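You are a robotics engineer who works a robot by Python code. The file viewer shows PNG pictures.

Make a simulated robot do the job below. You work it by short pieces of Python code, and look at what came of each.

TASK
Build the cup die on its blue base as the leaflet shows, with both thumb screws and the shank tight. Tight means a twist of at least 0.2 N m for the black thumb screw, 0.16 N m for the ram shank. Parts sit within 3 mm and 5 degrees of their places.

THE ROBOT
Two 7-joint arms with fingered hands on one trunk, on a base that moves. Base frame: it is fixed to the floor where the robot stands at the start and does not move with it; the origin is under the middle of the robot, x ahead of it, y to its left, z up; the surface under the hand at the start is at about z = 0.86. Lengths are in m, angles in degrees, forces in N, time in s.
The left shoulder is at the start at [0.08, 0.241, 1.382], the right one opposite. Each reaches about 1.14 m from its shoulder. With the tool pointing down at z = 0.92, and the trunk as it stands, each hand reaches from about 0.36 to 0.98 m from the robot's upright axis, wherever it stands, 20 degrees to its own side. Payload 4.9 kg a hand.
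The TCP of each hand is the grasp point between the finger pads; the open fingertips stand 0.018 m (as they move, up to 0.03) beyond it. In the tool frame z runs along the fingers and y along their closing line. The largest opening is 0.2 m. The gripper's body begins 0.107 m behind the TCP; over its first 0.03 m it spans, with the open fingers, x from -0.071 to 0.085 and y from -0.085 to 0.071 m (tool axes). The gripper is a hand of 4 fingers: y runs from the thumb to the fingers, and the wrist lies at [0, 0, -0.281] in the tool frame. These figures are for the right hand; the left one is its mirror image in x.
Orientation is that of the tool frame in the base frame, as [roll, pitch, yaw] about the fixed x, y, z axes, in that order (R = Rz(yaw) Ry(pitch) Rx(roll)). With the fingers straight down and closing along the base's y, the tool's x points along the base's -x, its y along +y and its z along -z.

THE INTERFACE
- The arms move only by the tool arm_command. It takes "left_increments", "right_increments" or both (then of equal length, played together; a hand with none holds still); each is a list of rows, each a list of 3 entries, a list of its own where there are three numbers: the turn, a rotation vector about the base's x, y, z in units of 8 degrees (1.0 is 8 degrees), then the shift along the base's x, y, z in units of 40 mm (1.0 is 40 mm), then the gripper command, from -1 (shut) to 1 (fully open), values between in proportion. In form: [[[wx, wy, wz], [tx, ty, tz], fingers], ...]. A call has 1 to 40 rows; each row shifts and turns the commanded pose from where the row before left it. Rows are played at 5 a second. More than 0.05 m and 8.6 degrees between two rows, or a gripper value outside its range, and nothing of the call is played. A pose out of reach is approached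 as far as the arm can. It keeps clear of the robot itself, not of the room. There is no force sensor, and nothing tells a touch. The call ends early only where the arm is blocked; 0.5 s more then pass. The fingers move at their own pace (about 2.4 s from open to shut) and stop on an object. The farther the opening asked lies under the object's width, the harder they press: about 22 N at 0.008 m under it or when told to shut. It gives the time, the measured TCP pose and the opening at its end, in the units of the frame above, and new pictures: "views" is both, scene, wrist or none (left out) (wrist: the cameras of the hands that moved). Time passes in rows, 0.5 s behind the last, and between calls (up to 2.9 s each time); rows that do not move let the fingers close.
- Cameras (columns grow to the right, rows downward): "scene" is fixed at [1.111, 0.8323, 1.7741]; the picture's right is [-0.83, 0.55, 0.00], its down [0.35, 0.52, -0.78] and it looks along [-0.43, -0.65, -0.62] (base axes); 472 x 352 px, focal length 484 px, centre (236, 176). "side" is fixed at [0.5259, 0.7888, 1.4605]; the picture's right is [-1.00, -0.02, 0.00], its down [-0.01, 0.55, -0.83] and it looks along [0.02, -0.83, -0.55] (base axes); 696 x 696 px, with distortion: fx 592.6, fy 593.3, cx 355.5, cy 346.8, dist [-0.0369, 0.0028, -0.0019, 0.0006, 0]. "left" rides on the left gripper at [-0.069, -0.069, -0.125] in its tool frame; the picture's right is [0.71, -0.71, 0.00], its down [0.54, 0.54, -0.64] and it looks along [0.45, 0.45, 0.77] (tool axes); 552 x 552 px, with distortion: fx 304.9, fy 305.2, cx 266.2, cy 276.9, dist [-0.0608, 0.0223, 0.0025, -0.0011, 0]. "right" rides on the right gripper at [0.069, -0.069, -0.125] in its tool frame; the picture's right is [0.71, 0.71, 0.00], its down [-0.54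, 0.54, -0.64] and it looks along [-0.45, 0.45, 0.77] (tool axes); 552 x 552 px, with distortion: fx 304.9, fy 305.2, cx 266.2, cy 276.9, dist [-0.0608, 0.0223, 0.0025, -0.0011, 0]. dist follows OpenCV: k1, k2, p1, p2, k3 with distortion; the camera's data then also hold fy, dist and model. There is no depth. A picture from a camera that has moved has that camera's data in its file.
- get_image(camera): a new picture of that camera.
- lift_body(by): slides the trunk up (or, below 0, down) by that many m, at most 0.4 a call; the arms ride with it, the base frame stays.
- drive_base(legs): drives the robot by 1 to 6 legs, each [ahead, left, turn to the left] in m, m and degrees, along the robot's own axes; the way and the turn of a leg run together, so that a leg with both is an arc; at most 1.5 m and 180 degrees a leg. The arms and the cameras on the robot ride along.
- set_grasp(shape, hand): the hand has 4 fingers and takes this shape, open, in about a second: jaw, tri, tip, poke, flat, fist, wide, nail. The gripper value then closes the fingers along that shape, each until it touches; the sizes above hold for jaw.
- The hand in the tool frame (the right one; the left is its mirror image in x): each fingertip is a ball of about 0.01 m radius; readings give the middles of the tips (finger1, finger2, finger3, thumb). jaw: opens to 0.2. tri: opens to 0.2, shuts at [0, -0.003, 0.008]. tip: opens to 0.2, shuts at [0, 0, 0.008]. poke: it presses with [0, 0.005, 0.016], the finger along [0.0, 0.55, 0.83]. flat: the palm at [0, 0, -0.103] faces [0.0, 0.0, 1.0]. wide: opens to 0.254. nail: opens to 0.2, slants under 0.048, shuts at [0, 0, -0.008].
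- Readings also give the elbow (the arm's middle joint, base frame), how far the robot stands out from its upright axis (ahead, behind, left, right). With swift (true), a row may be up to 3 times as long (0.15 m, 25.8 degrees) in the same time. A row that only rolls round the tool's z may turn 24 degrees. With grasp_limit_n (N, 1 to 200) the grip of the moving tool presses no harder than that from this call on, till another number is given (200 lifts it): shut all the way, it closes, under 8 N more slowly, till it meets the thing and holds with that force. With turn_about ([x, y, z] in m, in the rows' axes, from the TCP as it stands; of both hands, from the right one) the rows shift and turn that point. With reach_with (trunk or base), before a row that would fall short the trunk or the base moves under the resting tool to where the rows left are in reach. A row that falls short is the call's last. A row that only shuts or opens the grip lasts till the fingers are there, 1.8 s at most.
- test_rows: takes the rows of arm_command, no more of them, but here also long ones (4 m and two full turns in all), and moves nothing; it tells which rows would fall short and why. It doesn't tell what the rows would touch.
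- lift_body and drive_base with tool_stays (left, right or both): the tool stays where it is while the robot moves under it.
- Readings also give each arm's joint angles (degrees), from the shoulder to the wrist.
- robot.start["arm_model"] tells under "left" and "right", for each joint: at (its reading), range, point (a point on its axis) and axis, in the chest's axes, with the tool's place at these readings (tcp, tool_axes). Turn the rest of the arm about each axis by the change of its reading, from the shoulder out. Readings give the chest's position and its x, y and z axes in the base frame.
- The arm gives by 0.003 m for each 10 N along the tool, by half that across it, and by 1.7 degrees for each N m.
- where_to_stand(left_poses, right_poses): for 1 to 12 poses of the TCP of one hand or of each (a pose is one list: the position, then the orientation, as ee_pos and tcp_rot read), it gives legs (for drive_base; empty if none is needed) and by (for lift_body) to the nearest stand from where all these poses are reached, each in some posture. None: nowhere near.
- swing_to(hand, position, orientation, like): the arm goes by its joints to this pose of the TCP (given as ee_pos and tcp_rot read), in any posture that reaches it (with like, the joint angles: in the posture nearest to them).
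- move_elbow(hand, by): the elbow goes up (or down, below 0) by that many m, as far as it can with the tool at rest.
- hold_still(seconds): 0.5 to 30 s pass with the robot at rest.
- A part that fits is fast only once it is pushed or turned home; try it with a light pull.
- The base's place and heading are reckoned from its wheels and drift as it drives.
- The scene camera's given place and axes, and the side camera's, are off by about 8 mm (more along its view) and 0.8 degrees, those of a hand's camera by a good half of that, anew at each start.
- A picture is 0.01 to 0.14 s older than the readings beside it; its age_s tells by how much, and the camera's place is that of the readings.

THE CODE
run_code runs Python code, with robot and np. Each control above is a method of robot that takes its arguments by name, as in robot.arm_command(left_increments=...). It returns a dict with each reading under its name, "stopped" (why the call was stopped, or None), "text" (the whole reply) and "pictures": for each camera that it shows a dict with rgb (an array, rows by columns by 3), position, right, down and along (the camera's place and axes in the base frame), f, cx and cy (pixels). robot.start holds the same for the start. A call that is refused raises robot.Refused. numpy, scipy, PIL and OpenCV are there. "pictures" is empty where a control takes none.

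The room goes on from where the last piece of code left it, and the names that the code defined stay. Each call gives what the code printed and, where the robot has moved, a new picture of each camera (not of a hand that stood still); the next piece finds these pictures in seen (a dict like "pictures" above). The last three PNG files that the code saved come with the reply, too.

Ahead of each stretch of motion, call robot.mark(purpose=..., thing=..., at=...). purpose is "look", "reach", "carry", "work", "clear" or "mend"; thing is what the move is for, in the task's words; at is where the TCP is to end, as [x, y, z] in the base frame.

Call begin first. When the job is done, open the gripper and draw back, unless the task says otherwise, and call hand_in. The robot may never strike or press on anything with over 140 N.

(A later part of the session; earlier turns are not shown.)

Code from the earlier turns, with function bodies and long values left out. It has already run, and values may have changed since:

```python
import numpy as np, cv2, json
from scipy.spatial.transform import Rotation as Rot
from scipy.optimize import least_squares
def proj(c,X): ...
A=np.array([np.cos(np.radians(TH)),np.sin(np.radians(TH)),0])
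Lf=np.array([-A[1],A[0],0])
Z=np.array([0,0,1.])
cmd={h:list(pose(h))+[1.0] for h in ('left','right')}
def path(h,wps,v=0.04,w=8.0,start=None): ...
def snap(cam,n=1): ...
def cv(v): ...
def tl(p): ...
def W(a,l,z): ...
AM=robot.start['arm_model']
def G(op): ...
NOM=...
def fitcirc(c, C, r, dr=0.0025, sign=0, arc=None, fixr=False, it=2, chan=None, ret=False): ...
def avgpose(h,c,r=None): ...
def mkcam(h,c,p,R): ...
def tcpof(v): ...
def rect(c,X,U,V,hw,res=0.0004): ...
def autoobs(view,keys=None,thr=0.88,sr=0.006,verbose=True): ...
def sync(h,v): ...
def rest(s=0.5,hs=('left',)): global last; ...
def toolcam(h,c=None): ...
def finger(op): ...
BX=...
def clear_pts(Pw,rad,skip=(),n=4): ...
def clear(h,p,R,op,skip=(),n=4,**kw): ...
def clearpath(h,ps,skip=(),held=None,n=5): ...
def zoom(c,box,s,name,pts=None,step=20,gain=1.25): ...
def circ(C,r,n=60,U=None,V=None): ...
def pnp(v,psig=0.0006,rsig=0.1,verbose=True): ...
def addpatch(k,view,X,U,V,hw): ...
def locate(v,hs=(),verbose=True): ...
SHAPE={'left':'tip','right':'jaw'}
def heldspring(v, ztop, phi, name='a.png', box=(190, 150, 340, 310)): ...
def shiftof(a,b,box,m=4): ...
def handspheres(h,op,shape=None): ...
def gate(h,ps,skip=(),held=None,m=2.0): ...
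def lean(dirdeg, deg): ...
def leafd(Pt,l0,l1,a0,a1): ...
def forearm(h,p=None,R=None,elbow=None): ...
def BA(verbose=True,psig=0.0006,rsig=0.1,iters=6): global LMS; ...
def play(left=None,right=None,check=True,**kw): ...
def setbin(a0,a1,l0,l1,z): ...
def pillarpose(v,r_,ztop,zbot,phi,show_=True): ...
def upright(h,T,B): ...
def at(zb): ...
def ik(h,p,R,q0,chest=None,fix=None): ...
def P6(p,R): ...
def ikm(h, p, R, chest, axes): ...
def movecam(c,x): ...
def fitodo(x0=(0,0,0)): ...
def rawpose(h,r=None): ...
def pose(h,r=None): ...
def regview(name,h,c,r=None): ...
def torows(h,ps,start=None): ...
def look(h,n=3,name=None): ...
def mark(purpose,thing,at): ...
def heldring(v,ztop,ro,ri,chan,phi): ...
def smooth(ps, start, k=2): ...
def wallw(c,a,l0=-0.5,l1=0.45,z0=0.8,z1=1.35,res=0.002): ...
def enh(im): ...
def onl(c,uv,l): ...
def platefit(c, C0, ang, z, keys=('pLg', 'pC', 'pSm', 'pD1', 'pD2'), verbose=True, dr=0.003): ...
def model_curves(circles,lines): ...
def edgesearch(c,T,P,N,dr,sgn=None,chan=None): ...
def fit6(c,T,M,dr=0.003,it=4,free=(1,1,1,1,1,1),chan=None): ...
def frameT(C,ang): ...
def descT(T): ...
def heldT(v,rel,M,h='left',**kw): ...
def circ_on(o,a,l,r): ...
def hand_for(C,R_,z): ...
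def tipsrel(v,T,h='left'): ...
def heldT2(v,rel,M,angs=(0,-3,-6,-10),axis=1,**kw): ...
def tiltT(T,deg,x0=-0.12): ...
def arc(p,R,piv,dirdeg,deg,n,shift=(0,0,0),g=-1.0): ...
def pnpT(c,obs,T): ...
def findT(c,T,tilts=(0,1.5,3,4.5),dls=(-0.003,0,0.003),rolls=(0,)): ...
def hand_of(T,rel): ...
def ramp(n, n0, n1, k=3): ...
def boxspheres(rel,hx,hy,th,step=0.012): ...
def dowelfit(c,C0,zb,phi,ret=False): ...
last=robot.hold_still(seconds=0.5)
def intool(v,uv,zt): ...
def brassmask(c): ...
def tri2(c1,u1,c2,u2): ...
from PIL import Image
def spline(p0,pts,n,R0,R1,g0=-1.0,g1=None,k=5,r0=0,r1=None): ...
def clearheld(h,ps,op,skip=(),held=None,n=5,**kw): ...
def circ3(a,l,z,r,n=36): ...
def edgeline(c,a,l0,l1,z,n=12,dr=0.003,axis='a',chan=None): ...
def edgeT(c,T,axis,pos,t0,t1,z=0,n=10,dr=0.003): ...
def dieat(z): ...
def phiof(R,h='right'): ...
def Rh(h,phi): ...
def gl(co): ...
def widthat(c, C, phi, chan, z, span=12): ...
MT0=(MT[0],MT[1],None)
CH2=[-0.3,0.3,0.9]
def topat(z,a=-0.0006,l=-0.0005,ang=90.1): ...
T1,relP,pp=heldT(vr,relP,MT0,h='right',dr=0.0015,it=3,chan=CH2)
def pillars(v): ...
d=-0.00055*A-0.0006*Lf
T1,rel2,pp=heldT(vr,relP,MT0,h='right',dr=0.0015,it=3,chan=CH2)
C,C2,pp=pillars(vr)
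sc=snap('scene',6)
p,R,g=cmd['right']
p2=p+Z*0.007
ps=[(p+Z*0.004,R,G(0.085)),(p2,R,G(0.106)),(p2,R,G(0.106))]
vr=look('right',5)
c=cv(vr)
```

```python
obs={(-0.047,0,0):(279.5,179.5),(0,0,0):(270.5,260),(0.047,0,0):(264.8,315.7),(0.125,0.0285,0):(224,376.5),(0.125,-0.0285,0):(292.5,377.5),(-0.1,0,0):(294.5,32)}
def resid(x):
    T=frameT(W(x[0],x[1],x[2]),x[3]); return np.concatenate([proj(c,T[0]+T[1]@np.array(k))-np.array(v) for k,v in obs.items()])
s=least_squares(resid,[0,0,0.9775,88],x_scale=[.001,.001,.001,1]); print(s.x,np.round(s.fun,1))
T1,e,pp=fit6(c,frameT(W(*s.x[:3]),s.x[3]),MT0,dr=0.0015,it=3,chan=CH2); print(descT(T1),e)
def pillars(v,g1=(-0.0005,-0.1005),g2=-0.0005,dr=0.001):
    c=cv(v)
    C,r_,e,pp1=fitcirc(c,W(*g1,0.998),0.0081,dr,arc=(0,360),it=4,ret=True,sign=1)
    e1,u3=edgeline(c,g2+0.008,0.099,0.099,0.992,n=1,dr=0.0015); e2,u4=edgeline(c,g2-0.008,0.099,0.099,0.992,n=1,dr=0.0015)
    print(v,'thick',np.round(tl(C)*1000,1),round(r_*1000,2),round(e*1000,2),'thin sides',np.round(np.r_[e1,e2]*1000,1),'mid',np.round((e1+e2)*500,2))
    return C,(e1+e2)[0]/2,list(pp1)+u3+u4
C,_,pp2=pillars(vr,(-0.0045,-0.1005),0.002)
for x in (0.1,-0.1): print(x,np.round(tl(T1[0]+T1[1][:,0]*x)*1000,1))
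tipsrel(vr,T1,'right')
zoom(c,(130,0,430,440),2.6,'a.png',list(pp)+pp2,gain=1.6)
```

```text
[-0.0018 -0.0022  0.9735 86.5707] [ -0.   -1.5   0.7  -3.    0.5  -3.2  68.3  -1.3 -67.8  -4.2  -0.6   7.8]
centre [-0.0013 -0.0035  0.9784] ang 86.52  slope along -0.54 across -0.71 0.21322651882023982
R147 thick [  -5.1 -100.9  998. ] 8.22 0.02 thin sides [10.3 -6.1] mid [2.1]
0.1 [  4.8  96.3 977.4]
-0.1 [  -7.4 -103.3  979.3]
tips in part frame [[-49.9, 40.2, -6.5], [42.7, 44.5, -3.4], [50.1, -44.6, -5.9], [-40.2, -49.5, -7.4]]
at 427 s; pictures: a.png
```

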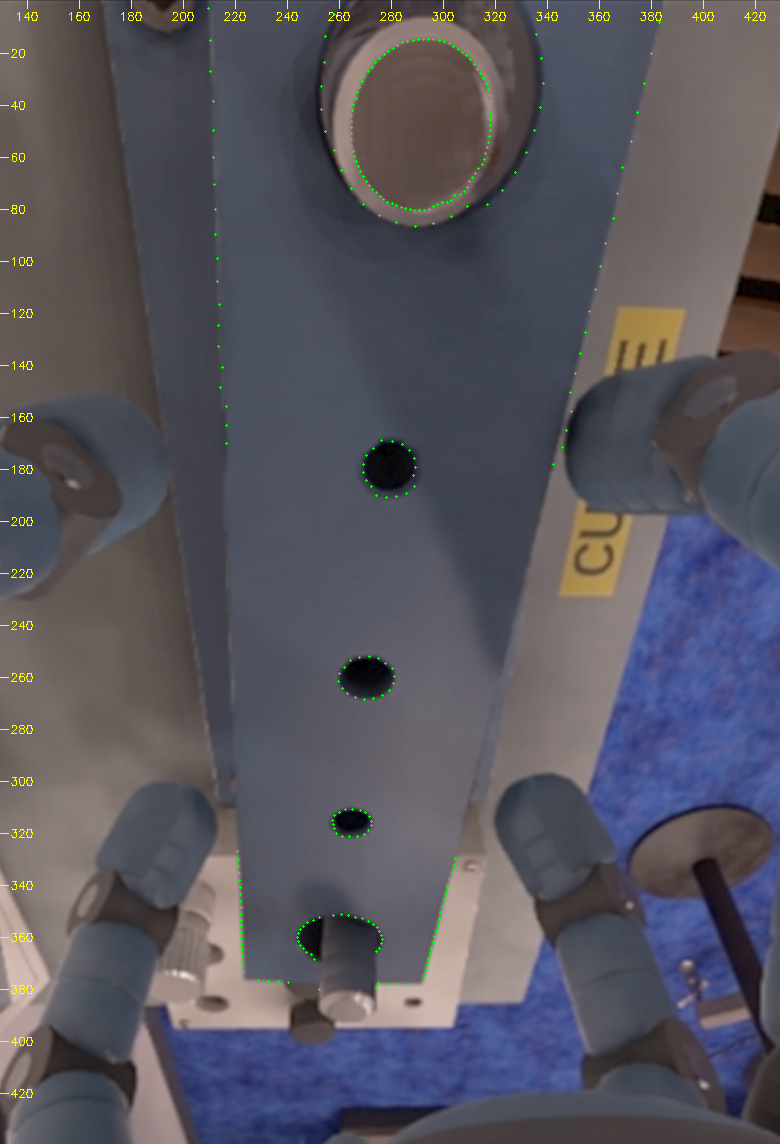

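```python
sync('right',vr)
Rg=Rh('right',86.6); p=np.r_[T1[0][:2],0.9762]
ps=path('right',[dict(p=p,R=Rg,n=2)])
ps+=[(p,Rg,-1.0)]*2
r=play(right=ps)
vr=look('right'); c=cv(vr)
T1,e,pp=fit6(c,T1,MT0,dr=0.002,it=4,chan=CH2); print(descT(T1),e); tipsrel(vr,T1,'right')
C,_,pp2=pillars(vr,(-0.005,-0.1008),0.002)
pt,Rt=tcpof(vr); relP=(Rt.T@(T1[0]-pt),Rt.T@T1[1])
zoom(c,(130,0,430,440),2.6,'a.png',list(pp)+pp2,gain=1.6)
```

```text
t 429.2 stopped None
right pos [0.4448 0.0245 0.9774] err mm [ 0.6 -0.3  1.2] rot err [-0.2  0.3  0.5] open 0.0783 q [37.1, 59.6, -116.4, 125.6, 50.5, -89.2, -32.9]
R148 err mm [ 0.5 -0.7  0.8] rot [-0.2   0.2   0.41]
centre [-0.0019 -0.004   0.9792] ang 86.61  slope along -0.56 across -0.35 0.17614434768777354
tips in part frame [[-27.6, 35.0, -7.9], [25.8, 34.1, -8.4], [26.7, -34.9, -6.5], [-32.2, -33.2, -8.7]]
R148 thick [  -5.3 -101.4  998. ] 8.28 0.02 thin sides [ 9.2 -6.6] mid [1.3]
at 429 s; pictures: scene, right, side, a.png
```

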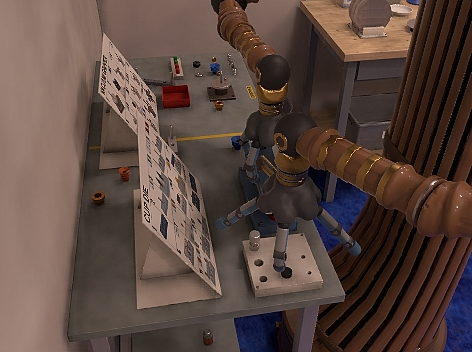

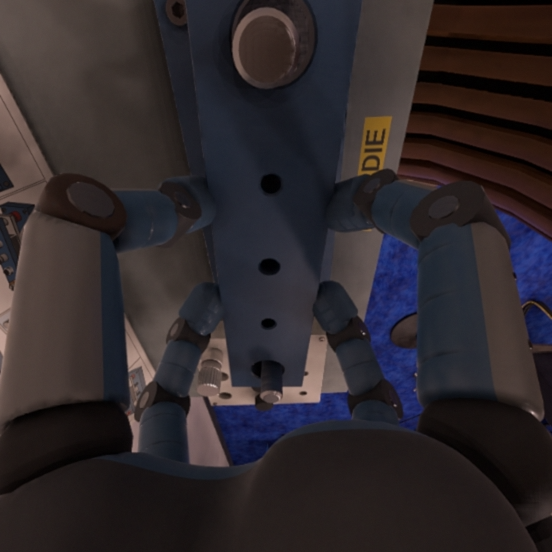

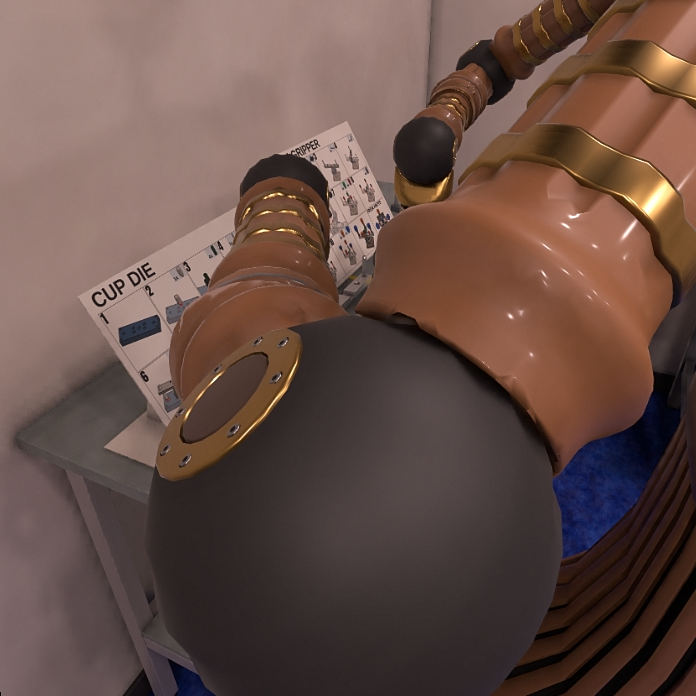

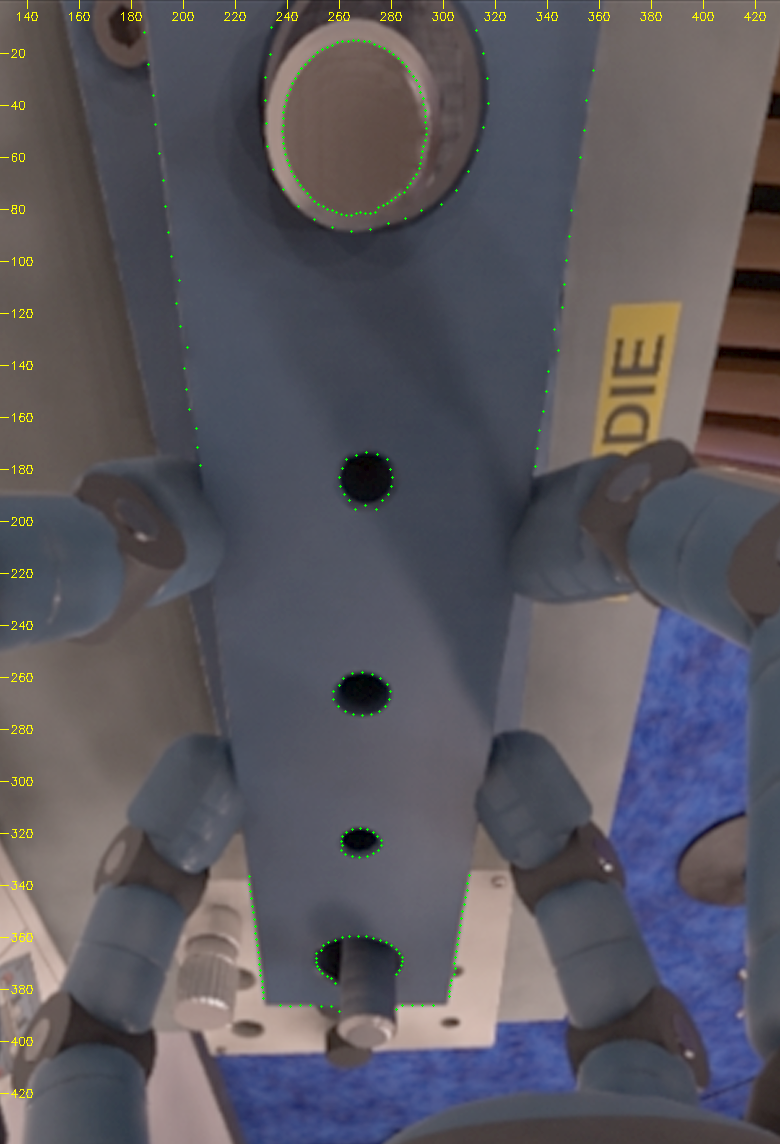

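```python
sync('right',vr)
p1,R1=topat(0.9835,-0.0012,-0.0007,90.0)
ps=path('right',[dict(d=Z*0.003,n=2),dict(p=p1,R=R1,n=3)])
r=play(right=ps)
vr=look('right'); c=cv(vr)
T1,relP,pp=heldT(vr,relP,MT0,h='right',dr=0.0025,it=4,chan=CH2); tipsrel(vr,T1,'right')
C,_,pp2=pillars(vr,(-0.003,-0.1008),0.0005,dr=0.0025)
for x in (0.1,-0.1): print(x,np.round(tl(T1[0]+T1[1][:,0]*x)*1000,1))
zoom(c,(130,0,430,440),2.6,'a.png',list(pp)+pp2,gain=1.6)
```

```text
t 431.2 stopped None
right pos [0.4472 0.027  0.9795] err mm [ 0.8  0.3 -1.9] rot err [-0.1 -0.1 -0.4] open 0.0724 q [36.5, 60.2, -116.1, 125.6, 51.2, -88.4, -35.5]
R149 err mm [ 0.3 -0.1 -1.8] rot [-0.11 -0.11 -0.38]
centre [-0.0025  0.001   0.9796] ang 87.92  slope along -0.73 across -2.63 fit 0.22 in tool [ 0.5  3.4 -0.1] moved [-0.1  2.5  2. ] [-2.47  0.73 -1.68]
tips in part frame [[-26.1, 33.3, -4.8], [22.1, 33.0, -4.3], [21.3, -34.3, -6.7], [-30.7, -33.6, -8.9]]
R149 thick [  -4.6 -101.8  998. ] 8.17 0.06 thin sides [ 9.4 -7. ] mid [1.15]
0.1 [  1.1 100.9 978.3]
-0.1 [ -6.2 -98.9 980.9]
at 431 s; pictures: scene, right, side, a.png
```

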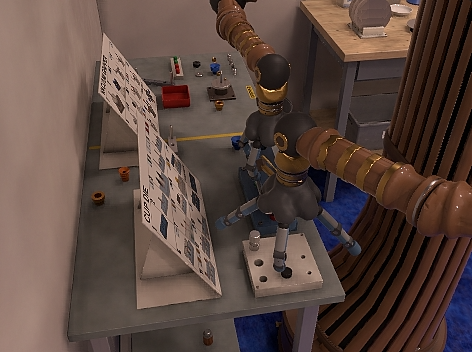

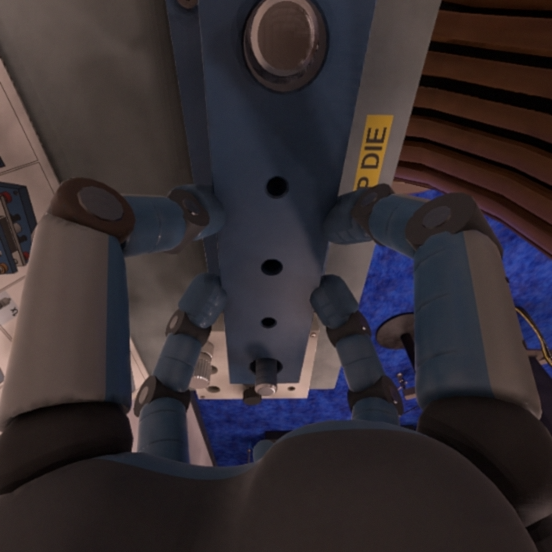

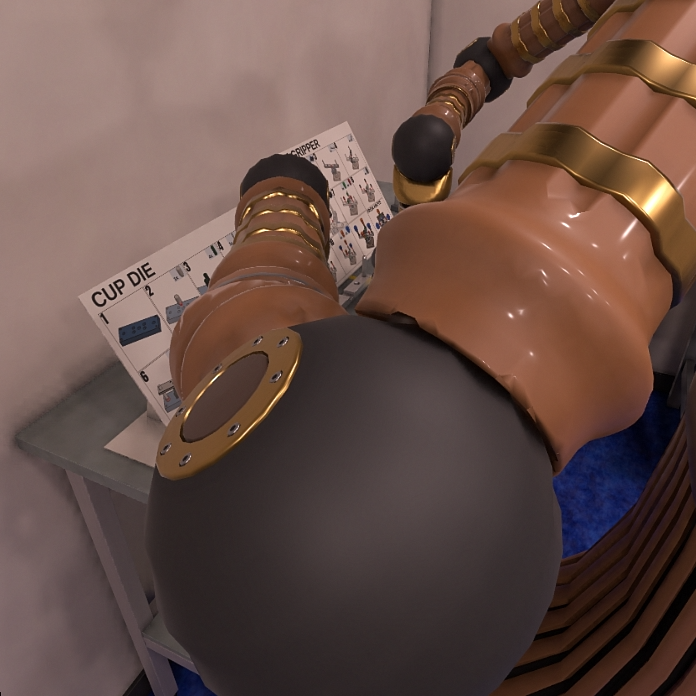

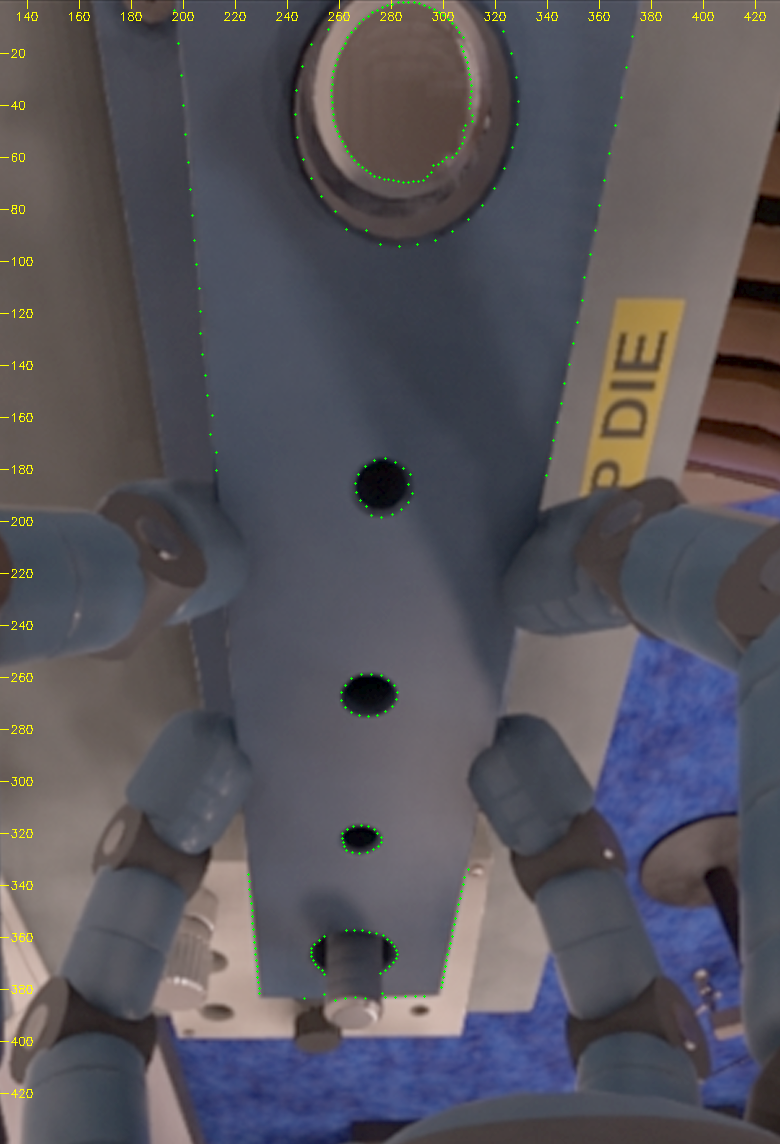

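```python
Rg=Rh('right',88.0); p=W(-0.0022,0.0005,0.9765)
pc_,Rc_,_=cmd['right']
ps=[(pc_-Z*0.002,Rc_,G(0.09)),(p,Rg,G(0.098)),(p,Rg,G(0.098))]
r=play(right=ps)
vr=look('right'); c=cv(vr)
T1,e,pp=fit6(c,frameT(np.r_[T1[0][:2],0.9787],87.9),MT0,dr=0.0025,it=4,chan=CH2); print(descT(T1),e); tipsrel(vr,T1,'right')
C,_,pp2=pillars(vr,(-0.004,-0.1012),0.0008,dr=0.002)
for x in (0.1,-0.1): print(x,np.round(tl(T1[0]+T1[1][:,0]*x)*1000,1))
zoom(c,(130,0,430,440),2.6,'a.png',list(pp)+pp2,gain=1.6)
```

```text
t 432.3 stopped None
right pos [0.4457 0.029  0.9759] err mm [ 0.6  0.2 -0.6] rot err [ 0.1 -0.1 -0.4] open 0.0944 q [36.7, 59.3, -116.5, 125.5, 50.1, -88.9, -33.1]
R150 err mm [ 0.2  0.1 -0.9] rot [ 0.15 -0.11 -0.47]
centre [-0.0037 -0.002   0.979 ] ang 86.08  slope along -0.35 across -1.75 0.3220497299727435
tips in part frame [[-34.7, 39.5, -10.1], [38.7, 40.6, -9.3], [39.1, -41.1, -11.4], [-35.5, -41.3, -11.8]]
R150 thick [  -4.7 -100.   998. ] 7.9 0.1 thin sides [ 9.5 -6.9] mid [1.3]
0.1 [  3.1  97.8 978.4]
-0.1 [ -10.5 -101.8  979.6]
at 432 s; pictures: scene, right, side, a.png
```

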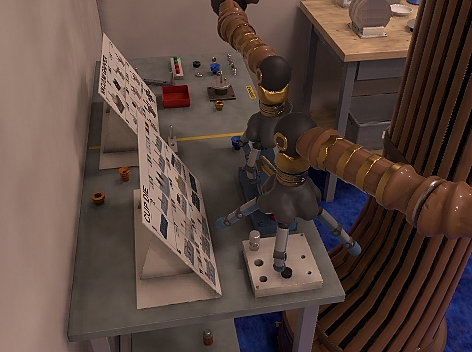

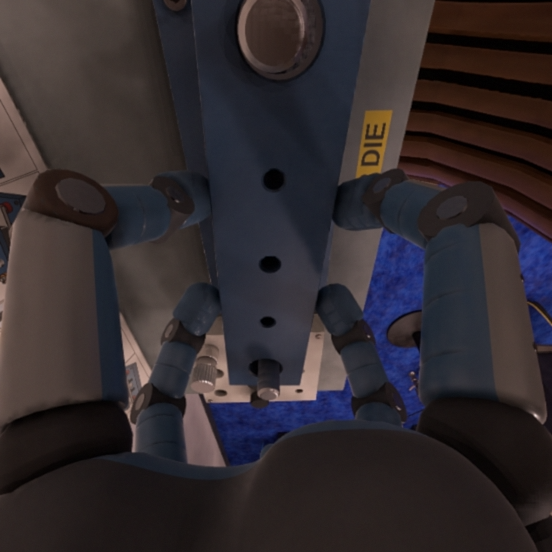

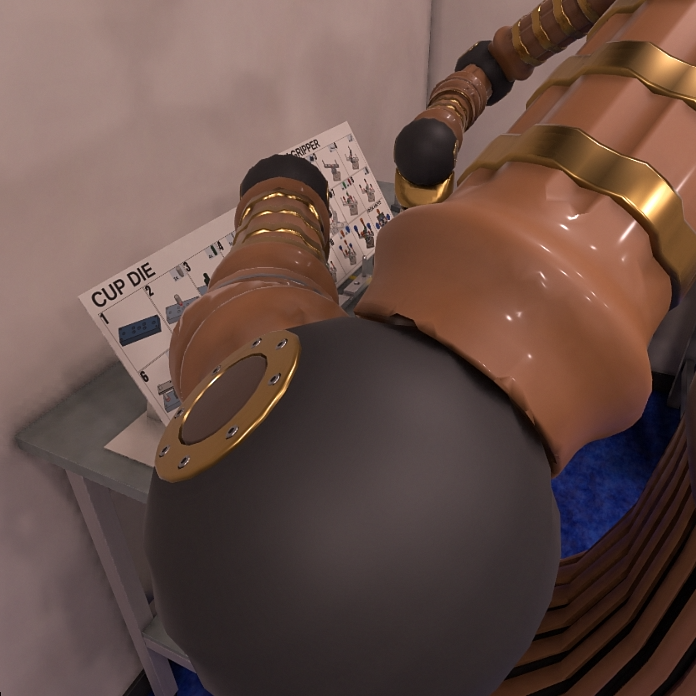

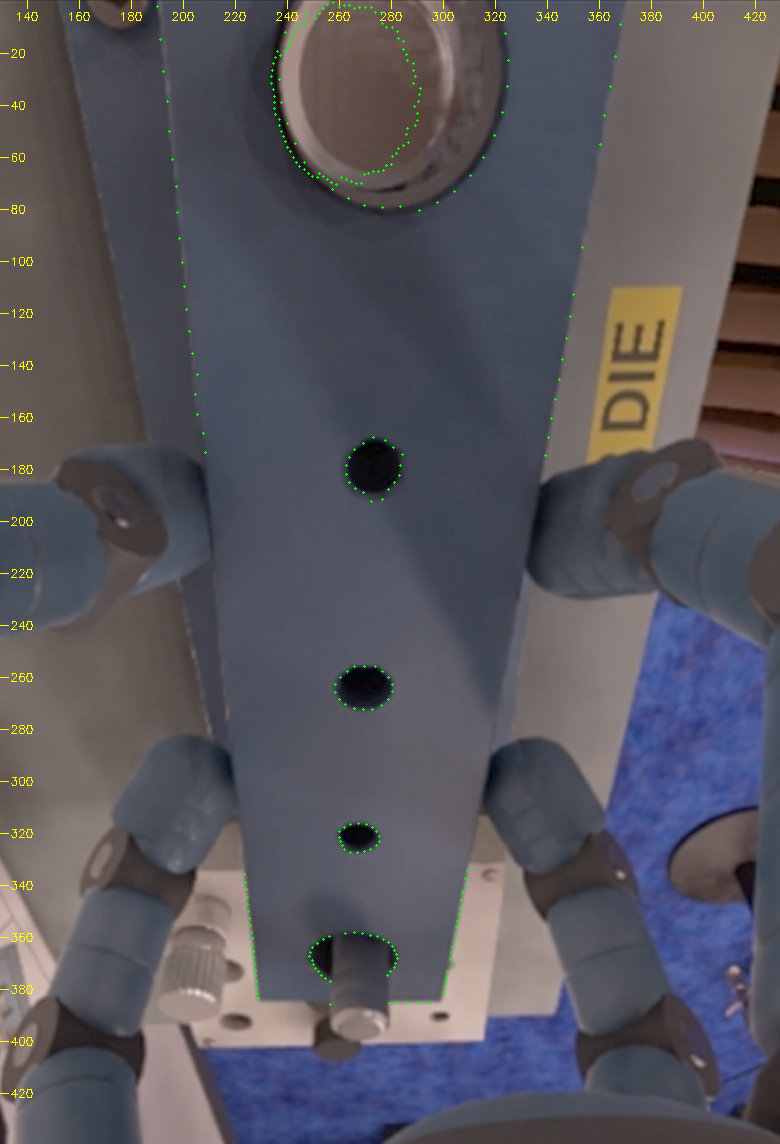

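```python
C,_,pp2=pillars(vr,(-0.0075,-0.1005),0.0013,dr=0.001)
p0,Rs,_=cmd['right']
gC=G(0.087)
p1=W(-0.0003,0.0,0.9765); R1=Rh('right',90.8)
ps=[(p0,Rs,gC)]+path('right',[dict(p=p1,R=R1,g=gC,n=5)],start=(p0,Rs,gC))
r=play(right=ps)
def state(guess,pg,tg):
    global vr,c,T1
    vr=look('right'); c=cv(vr)
    T1,e,pp=fit6(c,frameT(W(guess[0],guess[1],0.9787),guess[2]),MT0,dr=0.004,it=6,chan=CH2); print(descT(T1),round(e,2)); tipsrel(vr,T1,'right')
    C,_,pp2=pillars(vr,pg,tg,dr=0.002)
    for x in (0.1,-0.1): print(x,np.round(tl(T1[0]+T1[1][:,0]*x)*1000,1))
    zoom(c,(130,0,430,440),2.6,'a.png',list(pp)+pp2,gain=1.6)
state((-0.001,-0.001,89.3),(-0.003,-0.1006),0.0)
```

```text
R150 thick [  -7.6 -101.1  998. ] 7.93 0.04 thin sides [ 9.5 -6.9] mid [1.3]
t 434.7 stopped None
right pos [0.4466 0.0297 0.9767] err mm [-0.   2.1  0.2] rot err [ 0.2 -0.  -0.6] open 0.0866 q [36.2, 60.1, -116.4, 125.3, 50.7, -88.4, -35.4]
R151 err mm [-0.5  1.3 -0.1] rot [ 0.21 -0.05 -0.61]
centre [-0.0033 -0.0016  0.9786] ang 86.81  slope along -0.27 across -0.99 0.19
tips in part frame [[-37.2, 33.6, -10.3], [38.8, 38.0, -9.3], [43.5, -37.5, -10.1], [-32.0, -41.9, -11.1]]
R151 thick [  -4.  -100.6  998. ] 9.46 0.1 thin sides [ 7.8 -8.2] mid [-0.23]
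0.1 [  2.2  98.3 978.1]
-0.1 [  -8.9 -101.4  979.1]
at 435 s; pictures: scene, right, side, a.png
```

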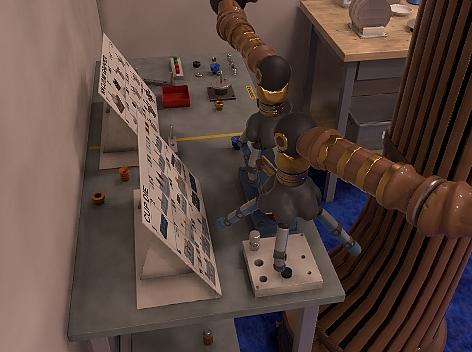

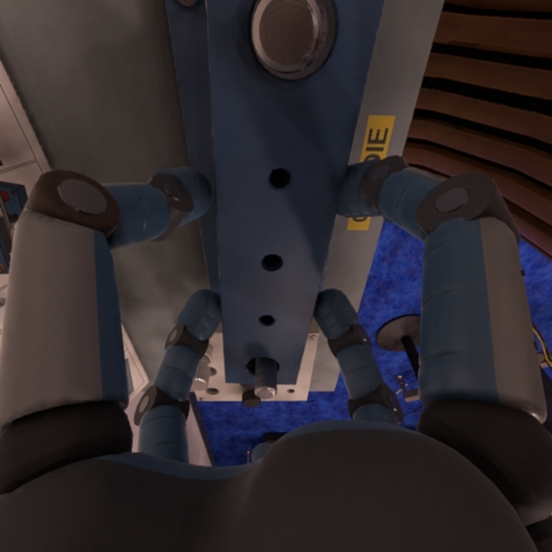

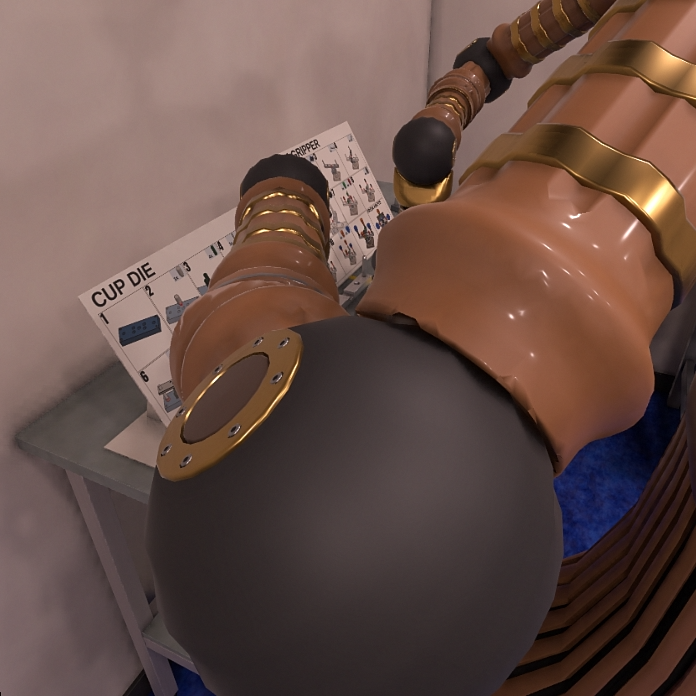

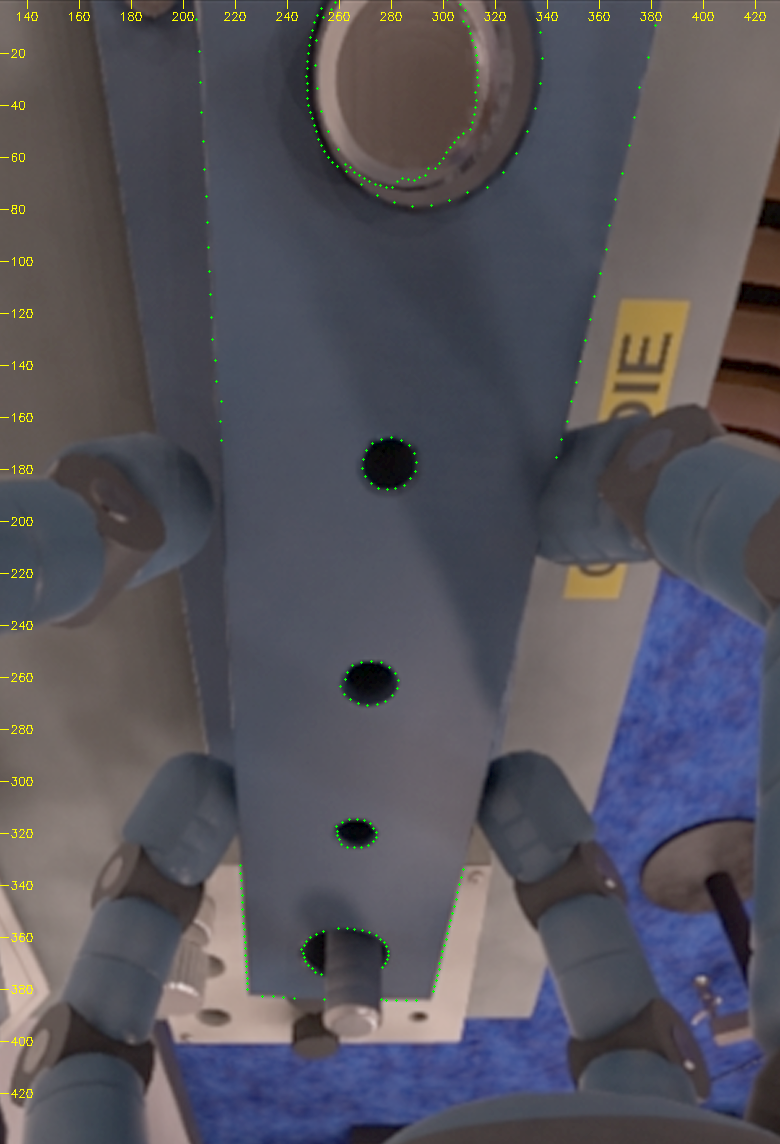

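```python
print(NOM['left']); print(last['chest position'],last['chest axes'], AM['left']['range'])
print(tl(np.array(last['chest position'])), tl(np.array(last['left_elbow'])))
```

```text
(array([-0.069, -0.069, -0.125]), array([[ 0.7071, -0.7071,  0.    ],
       [ 0.5417,  0.5417, -0.6428],
       [ 0.4545,  0.4545,  0.766 ]]))
[0.0943, 0.1917, 1.5346] [[0.9294, -0.3691, -0.0033], [0.3691, 0.9294, -0.0011], [0.0035, -0.0002, 1.0]] [[-107.0, 107.0], [-66.0, 124.0], [-147.0, 147.0], [2.0, 147.0], [-164.0, 164.0], [-115.0, 115.0], [-172.0, 172.0]]
[-0.389   0.0033  1.5346] [-0.205   0.6259  1.3396]
at 435 s; pictures: none, as the robot has not moved
```

```python
BX['topp']=(-0.003,-0.001,0.034,0.126,0,0.958,0.98)
chest=np.array(last['chest position']); axes=np.array(last['chest axes'])
tg=np.array([W(-0.025,0.036,0.9),W(-0.025,-0.036,0.9),W(-0.025,0.036,0.92),W(-0.025,-0.036,0.92),W(-0.012,-0.1,0.9),W(-0.01,0.1,0.9),W(-0.028,0.05,0.95),W(-0.028,-0.05,0.95),W(-0.029,-0.12,0.93),W(-0.029,0.12,0.93)])
def viewscore(h,p,R,op,tg):
    cp=p+R@NOM[h][0]; Rc=NOM[h][1]@R.T; d=(tg-cp)@Rc.T; u=266+305*d[:,0]/d[:,2]; v=277+305*d[:,1]/d[:,2]
    ok=(u>15)&(u<537)&(v>15)&(v<415)&(d[:,2]>0)
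    S=handspheres(h,op,shape='jaw'); S=S[S[:,2]>-0.105]; Sw=S[:,:3]@R.T+p-cp; dn_=(tg-cp)/np.linalg.norm(tg-cp,axis=1)[:,None]
    t=Sw@dn_.T; dist=np.sqrt(np.maximum((Sw**2).sum(1)[:,None]-t**2,0)); ok&=~((dist<S[:,3:4]*0.95)&(t>0.03)).any(0)
    return ok,cp
rng=np.random.default_rng(0); cand=[]
for i in range(6000):
    phi=rng.uniform(-80,-10); ld=phi+180+rng.uniform(-50,50); lg=rng.uniform(0,40); op=rng.choice([0.12,0.16,0.2])
    p=W(rng.uniform(-0.2,-0.06),rng.uniform(0.08,0.3),rng.uniform(0.87,0.98)); R=lean(ld,lg)@Rh('left',phi)
    ok,cp=viewscore('left',p,R,op,tg)
    if ok[:4].sum()<4 or ok.sum()<8: continue
    q=tl(cp); el=np.degrees(np.arctan2(q[2]-0.91,-0.025-q[0]))
    if el>42 or q[0]>-0.1: continue
    cl=clear('left',p,R,op,shape='jaw',n=1)
    if cl[0][0]<15: continue
    cand.append((np.linalg.norm(cp-W(-0.02,0,0.91))+0.002*el-0.01*ok.sum(),p,R,op,phi,ld,lg,el,ok.sum(),cl))
cand.sort(key=lambda x:x[0]); print(len(cand)); good=[]
for cd in cand[:150]:
    q,e,m=ikm('left',cd[1],cd[2],chest,axes)
    if e<1 and m>6:
        good.append(cd); print(round(cd[0],3),np.round(tl(cd[1]),3),cd[3],np.round(cd[4:8]),cd[8],cd[9],np.round(q),round(m))
        if len(good)>7: break
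```

```text
1215
0.228 [-0.062  0.081  0.979] 0.16 [-40. 157.  39.  33.] 10 [(16.4, 'pL')] [  20.   57. -132.  129.    5.  -64.    3.] 15
0.232 [-0.146  0.084  0.904] 0.16 [-47. 162.  26.  17.] 10 [(17.7, 'topp')] [  16.   55. -138.  126.    9.  -72.   -1.] 9
0.24 [-0.13   0.101  0.904] 0.12 [-74. 151.  25.  24.] 10 [(22.6, 'tray')] [  22.   56. -136.  125.   15.  -64.  -37.] 11
0.241 [-0.093  0.128  0.934] 0.16 [-29. 150.  30.  23.] 10 [(18.5, 'topp')] [  29.   57. -133.  126.   17.  -58.    1.] 14
0.242 [-0.116  0.106  0.916] 0.16 [-14. 138.  17.  25.] 9 [(18.7, 'tray')] [  18.   58. -128.  122.   33.  -66.   17.] 19
0.243 [-0.105  0.118  0.936] 0.16 [-21. 132.  32.  22.] 10 [(19.4, 'table')] [  37.   54. -132.  125.   31.  -52.   -5.] 15
0.243 [-0.123  0.119  0.937] 0.16 [-12. 145.  36.  17.] 10 [(35.9, 'topp')] [  38.   55. -140.  129.   11.  -52.   17.] 7
0.244 [-0.177  0.101  0.884] 0.16 [-45. 110.  36.   6.] 10 [(22.4, 'base')] [  50.   49. -139.  119.   48.  -48.  -49.] 8
at 435 s; pictures: none, as the robot has not moved
```

```python
def handgap(hp,h='left',shape='jaw',ops=None):
    o='right' if h=='left' else 'left'; po,Ro=cmd[o][0],cmd[o][1]; So=handspheres(o,last[o+'_opening'] if ops is None else ops); Po=So[:,:3]@Ro.T+po; m=9
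    for p,R,g in hp:
        S=handspheres(h,max((g+1)*0.1,0.014),shape=shape); P_=S[:,:3]@R.T+p
        m=min(m,(np.linalg.norm(P_[:,None]-Po[None],axis=2)-S[:,3][:,None]-So[:,3][None]).min())
    return round(m*1000,1)
pv=W(-0.14,0.115,0.912); Rv=lean(150,26)@Rh('left',-45)
print(viewscore('left',pv,Rv,0.15,tg),tl(viewscore('left',pv,Rv,0.15,tg)[1]),clear('left',pv,Rv,0.15,shape='jaw'),ikm('left',pv,Rv,chest,axes),handgap([(pv,Rv,G(0.15))]))
p0=cmd['left'][0]; n=24
pos=spline(p0,[W(-0.05,0.26,0.995),W(-0.125,0.19,0.96),pv],n,np.eye(3),np.eye(3),k=4)
tr=ramp(n,0,22,3); tl_=ramp(n,6,24,3); tg_=ramp(n,0,10,2)
psL=[(pos[i][0],lean(150,26*tl_[i])@Rh('left',110-155*tr[i]),G(0.2-0.05*tg_[i])) for i in range(n)]
print(max(np.degrees(Rot.from_matrix(psL[i+1][1]@psL[i][1].T).magnitude()) for i in range(n-1)))
_s=SHAPE['left']; SHAPE['left']='jaw'; print(clearpath('left',psL),handgap(psL)); SHAPE['left']=_s
t=robot.test_rows(left_increments=torows('left',psL)); print(t['text'][:400])
```

```text
(array([ True,  True,  True,  True,  True,  True,  True,  True,  True,  True]), array([0.3067, 0.3183, 0.983 ])) [-0.2482  0.2066  0.983 ] [(13.6, 'topp'), (18.6, 'strip'), (24.1, 'table'), (35.2, 'base')] (array([  27.0419,   56.2364, -137.7986,  127.0906,   14.8815,  -62.8845,   -9.7615]), np.float64(0.0003897547630984975), np.float64(9.201442748574635)) 50.9
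8.33970104458544
[(11.9, 'topp'), (18.5, 'strip'), (24.1, 'table'), (35.2, 'base'), (41.8, 'pL')] 28.3
left hand would fall short: row 14, 15, 16, 17, 18, 19, 20, 21, 22, 23 (row 14: joint 3, 4 at its end (1 is at the shoulder); short by 0.006 m and 3.0 degrees; another posture of the arm reaches the last pose; with reach_with the robot looks for a place from which the rows are in reach)
left fingertips at the last pose, as now bent (base frame): [[0.24, 0.247, 0.868], [0.343, 0.137, 0.918], [0.49,
at 435 s; pictures: scene, side
```

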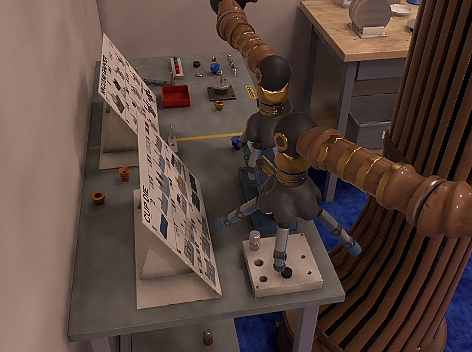

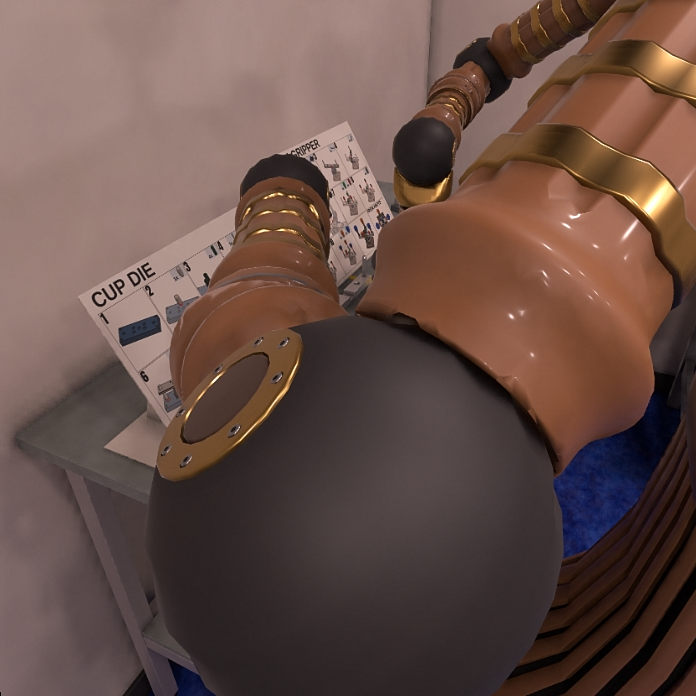

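```python
SHL=np.array([-0.389+0.08,0.245,1.5346-0.045])
SHAPE['left']='jaw'; best=[]
for i in range(400):
    phi=rng.uniform(-55,-15); ld=rng.uniform(115,160); lg=rng.uniform(15,28); op=rng.choice([0.12,0.14,0.16])
    pv=W(rng.uniform(-0.135,-0.095),rng.uniform(0.1,0.14),rng.uniform(0.895,0.93)); Rv=lean(ld,lg)@Rh('left',phi)
    ok,cp=viewscore('left',pv,Rv,op,tg)
    if ok.sum()<10 or clear('left',pv,Rv,op,n=1)[0][0]<14: continue
    n=22; m1=W(rng.uniform(-0.06,-0.02),rng.uniform(0.24,0.3),rng.uniform(0.96,0.98)); m2=W(rng.uniform(-0.12,-0.09),rng.uniform(0.18,0.23),rng.uniform(0.925,0.95))
    pos=spline(p0,[m1,m2,pv],n,np.eye(3),np.eye(3),k=3)
    tr=ramp(n,0,22,2); tl_=ramp(n,10,22,3); tg_=ramp(n,0,8,2)
    ps_=[(pos[j][0],lean(ld,lg*tl_[j])@Rh('left',110-(110-phi)*tr[j]),G(0.2-(0.2-op)*tg_[j])) for j in range(n)]
    wd=min(np.linalg.norm(tl(p-0.281*R[:,2])-SHL) for p,R,g in ps_)
    cl=clearpath('left',ps_,n=2)
    if cl[0][0]<12: continue
    q=tl(cp); best.append((wd,ps_,np.round(tl(pv),3),round(phi),round(ld),round(lg),op,cl,np.round(q,3)))
SHAPE['left']='tip'
best.sort(key=lambda x:-x[0]); print(len(best))
for b in best[:6]:
    try: t=robot.test_rows(left_increments=torows('left',b[1]))['text'][:60]
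    except Exception as e: t=str(e)[:80]
    print(round(b[0],3),b[2:],handgap(b[1]),t)
```

```text
3
0.321 (array([-0.133,  0.135,  0.921]), -23, 142, 20, np.float64(0.12), [(15.8, 'topp'), (21.6, 'tray')], array([-0.253,  0.196,  1.005])) 22.6 left hand would fall short: row 16, 17, 18, 19, 20, 21 (row 
0.317 (array([-0.128,  0.138,  0.91 ]), -25, 158, 26, np.float64(0.12), [(22.6, 'k2'), (22.7, 'tray')], array([-0.257,  0.196,  0.98 ])) 32.2 left hand would fall short: row 14, 15, 16, 17, 18, 19, 20, 
0.316 (array([-0.126,  0.128,  0.921]), -22, 141, 27, np.float64(0.12), [(17.5, 'topp'), (23.9, 'tray')], array([-0.253,  0.193,  0.989])) 19.5 left hand would fall short: row 15, 16, 17, 18, 19, 20, 21 (
at 435 s; pictures: scene, side
```

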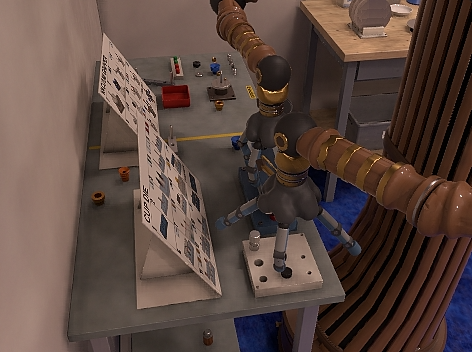

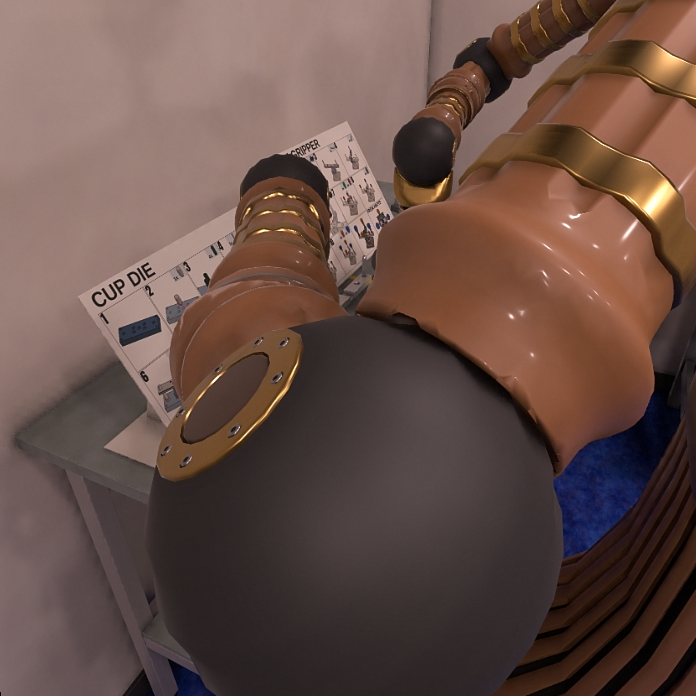

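```python
SHAPE['left']='jaw'; best=[]
for i in range(2500):
    phi=rng.uniform(-70,-10); ld=rng.uniform(90,145); lg=rng.uniform(25,45); op=rng.choice([0.12,0.14,0.16,0.18])
    pv=W(rng.uniform(-0.16,-0.08),rng.uniform(0.08,0.16),rng.uniform(0.9,0.97)); Rv=lean(ld,lg)@Rh('left',phi)
    if np.linalg.norm(tl(pv-0.281*Rv[:,2])-SHL)<0.35: continue
    ok,cp=viewscore('left',pv,Rv,op,tg)
    if ok.sum()<10 or tl(cp)[2]>1.03 or clear('left',pv,Rv,op,n=1)[0][0]<16: continue
    n=24; m1=W(rng.uniform(-0.06,-0.02),rng.uniform(0.25,0.3),rng.uniform(0.99,1.01)); m2=W(rng.uniform(-0.13,-0.10),rng.uniform(0.19,0.23),rng.uniform(0.95,0.98))
    pos=spline(p0,[m1,m2,pv],n,np.eye(3),np.eye(3),k=3)
    tr=ramp(n,0,24,2); tl_=ramp(n,0,16,3); tg_=ramp(n,0,8,2); t2=ramp(n,10,24,3)
    ps_=[(pos[j][0],lean(80+(ld-80)*t2[j],lg*tl_[j])@Rh('left',110-(110-phi)*tr[j]),G(0.2-(0.2-op)*tg_[j])) for j in range(n)]
    wd=min(np.linalg.norm(tl(p-0.281*R[:,2])-SHL) for p,R,g in ps_)
    cl=clearpath('left',ps_,n=2)
    if cl[0][0]<14: continue
    q=tl(cp); best.append((wd,ps_,np.round(tl(pv),3),round(phi),round(ld),round(lg),op,cl,np.round(q,3)))
    if len(best)>40: break
SHAPE['left']='tip'
best.sort(key=lambda x:np.linalg.norm(x[-1]-[-0.02,0,0.91])); print(len(best))
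for b in best[:10]:
    try: t=robot.test_rows(left_increments=torows('left',b[1]))['text'][:60]
    except Exception as e: t=str(e)[:80]
    print(round(b[0],3),b[2:],handgap(b[1]),t)
```

```text
41
0.359 (array([-0.086,  0.123,  0.943]), -24, 117, 39, np.float64(0.12), [(14.4, 'tray'), (16.0, 'topp')], array([-0.204,  0.217,  0.993])) -2.5 left hand would fall short: row 17, 18, 19, 20, 21, 23 (row 
0.341 (array([-0.148,  0.08 ,  0.92 ]), -62, 130, 38, np.float64(0.12), [(20.3, 'table'), (30.7, 'topp')], array([-0.23,  0.21,  0.96])) 19.2 left hand would fall short: row 16, 17, 18, 19, 20, 21, 22, 
0.357 (array([-0.143,  0.081,  0.916]), -29, 124, 40, np.float64(0.12), [(26.3, 'tray'), (26.9, 'base')], array([-0.262,  0.179,  0.956])) 33.5 left hand would fall short: row 16, 17, 18, 19, 20, 21, 22, 
0.35 (array([-0.144,  0.082,  0.937]), -45, 143, 45, np.float64(0.12), [(22.6, 'tray'), (29.0, 'topp')], array([-0.261,  0.187,  0.958])) 34.0 left hand would fall short: row 15, 16, 17, 18, 19, 20, 21, 
0.359 (array([-0.14 ,  0.093,  0.928]), -31, 137, 44, np.float64(0.12), [(26.2, 'table'), (29.1, 'topp')], array([-0.267,  0.184,  0.951])) 43.4 left hand would fall short: row 15, 16, 17, 18, 19, 20, 21, 
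0.358 (array([-0.1  ,  0.138,  0.938]), -23, 112, 35, np.float64(0.12), [(19.1, 'tray'), (21.5, 'topp')], array([-0.212,  0.232,  1.   ])) 13.6 left hand would fall short: row 19, 20, 21, 22, 24 (row 19: 
0.355 (array([-0.129,  0.116,  0.925]), -27, 141, 44, np.float64(0.18), [(16.2, 'tray'), (17.1, 'table')], array([-0.263,  0.197,  0.949])) 17.8 left hand would fall short: row 16, 17, 18, 19, 20, 21, 22, 
0.362 (array([-0.087,  0.155,  0.939]), -26, 134, 44, np.float64(0.12), [(17.9, 'table'), (22.0, 'topp')], array([-0.217,  0.241,  0.965])) 29.6 left hand would fall short: row 17, 18, 19, 20, 21, 22 (row 
0.355 (array([-0.151,  0.099,  0.904]), -44, 122, 38, np.float64(0.12), [(21.7, 'table'), (27.2, 'tray')], array([-0.251,  0.215,  0.945])) 45.8 left hand would fall short: row 17, 18, 19, 20, 21, 22, 23 (
0.36 (array([-0.146,  0.105,  0.924]), -63, 132, 43, np.float64(0.12), [(20.6, 'table'), (28.9, 'tray')], array([-0.23 ,  0.237,  0.951])) 40.7 left hand would fall short: row 16, 17, 18, 19, 20, 21, 22,
at 435 s; pictures: scene, side
```

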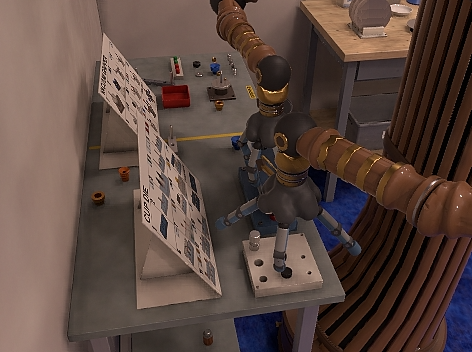

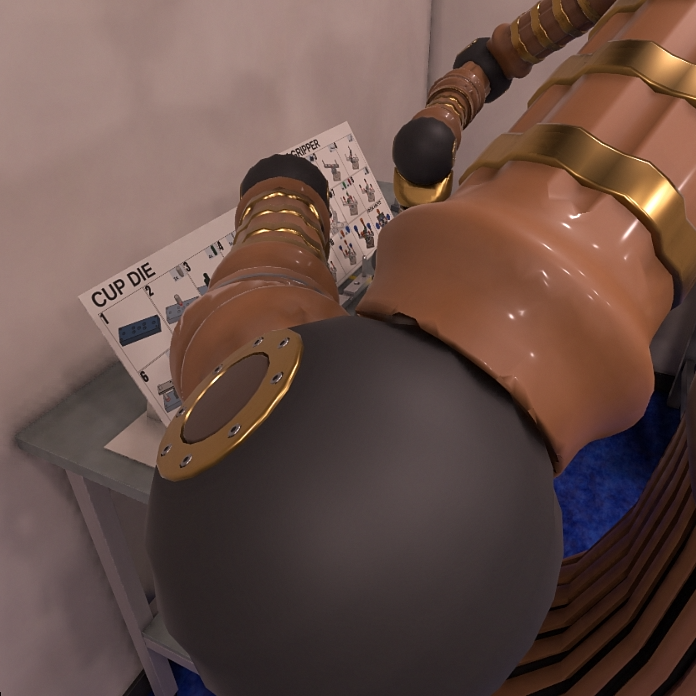

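```python
for b in (best[5],best[7],best[9]):
    print(robot.test_rows(left_increments=torows('left',b[1]))['text'][:420])
okL=[]
for b in best:
    t=robot.test_rows(left_increments=torows('left',b[1]))['text']
    if 'every row' in t: okL.append(b); print(b[2:],handgap(b[1]))
```

```text
left hand would fall short: row 19, 20, 21, 22, 24 (row 19: joint 1, 3 at its end (1 is at the shoulder); short by 0.006 m and 3.0 degrees; another posture of the arm reaches the last pose; with reach_with the robot looks for a place from which the rows are in reach)
left fingertips at the last pose, as now bent (base frame): [[0.268, 0.211, 0.948], [0.411, 0.143, 0.966], [0.56, 0.197, 0.949], [0.416, 0.241, 0.897]]
left hand would fall short: row 17, 18, 19, 20, 21, 22 (row 17: joint 1, 3 at its end (1 is at the shoulder); short by 0.004 m and 2.0 degrees; another posture of the arm reaches the last pose; with reach_with the robot looks for a place from which the rows are in reach)
left fingertips at the last pose, as now bent (base frame): [[0.29, 0.212, 0.905], [0.423, 0.155, 0.971], [0.569, 0.216, 0.992], [0.445, 0.246, 0.89
left hand would fall short: row 16, 17, 18, 19, 20, 21, 22, 23, 24 (row 16: joint 1, 3 at its end (1 is at the shoulder); short by 0.007 m and 4.0 degrees; another posture of the arm reaches the last pose; with reach_with the robot looks for a place from which the rows are in reach)
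left fingertips at the last pose, as now bent (base frame): [[0.259, 0.26, 0.846], [0.317, 0.143, 0.938], [0.452, 0.127, 1.02], [0.403, 
(array([-0.098,  0.153,  0.934]), -31, 106, 26, np.float64(0.14), [(19.3, 'topp'), (20.9, 'table')], array([-0.195,  0.249,  1.015])) 12.5
(array([-0.098,  0.142,  0.963]), -30, 101, 38, np.float64(0.18), [(20.8, 'tray'), (23.2, 'topp')], array([-0.195,  0.253,  1.022])) -8.7
(array([-0.089,  0.149,  0.957]), -36, 97, 39, np.float64(0.18), [(16.6, 'table'), (18.7, 'tray')], array([-0.176,  0.27 ,  1.012])) -4.7
(array([-0.13 ,  0.149,  0.964]), -22, 90, 44, np.float64(0.14), [(16.8, 'tray'), (19.4, 'topp')], array([-0.221,  0.262,  1.028])) 26.8
at 435 s; pictures: scene, side
```

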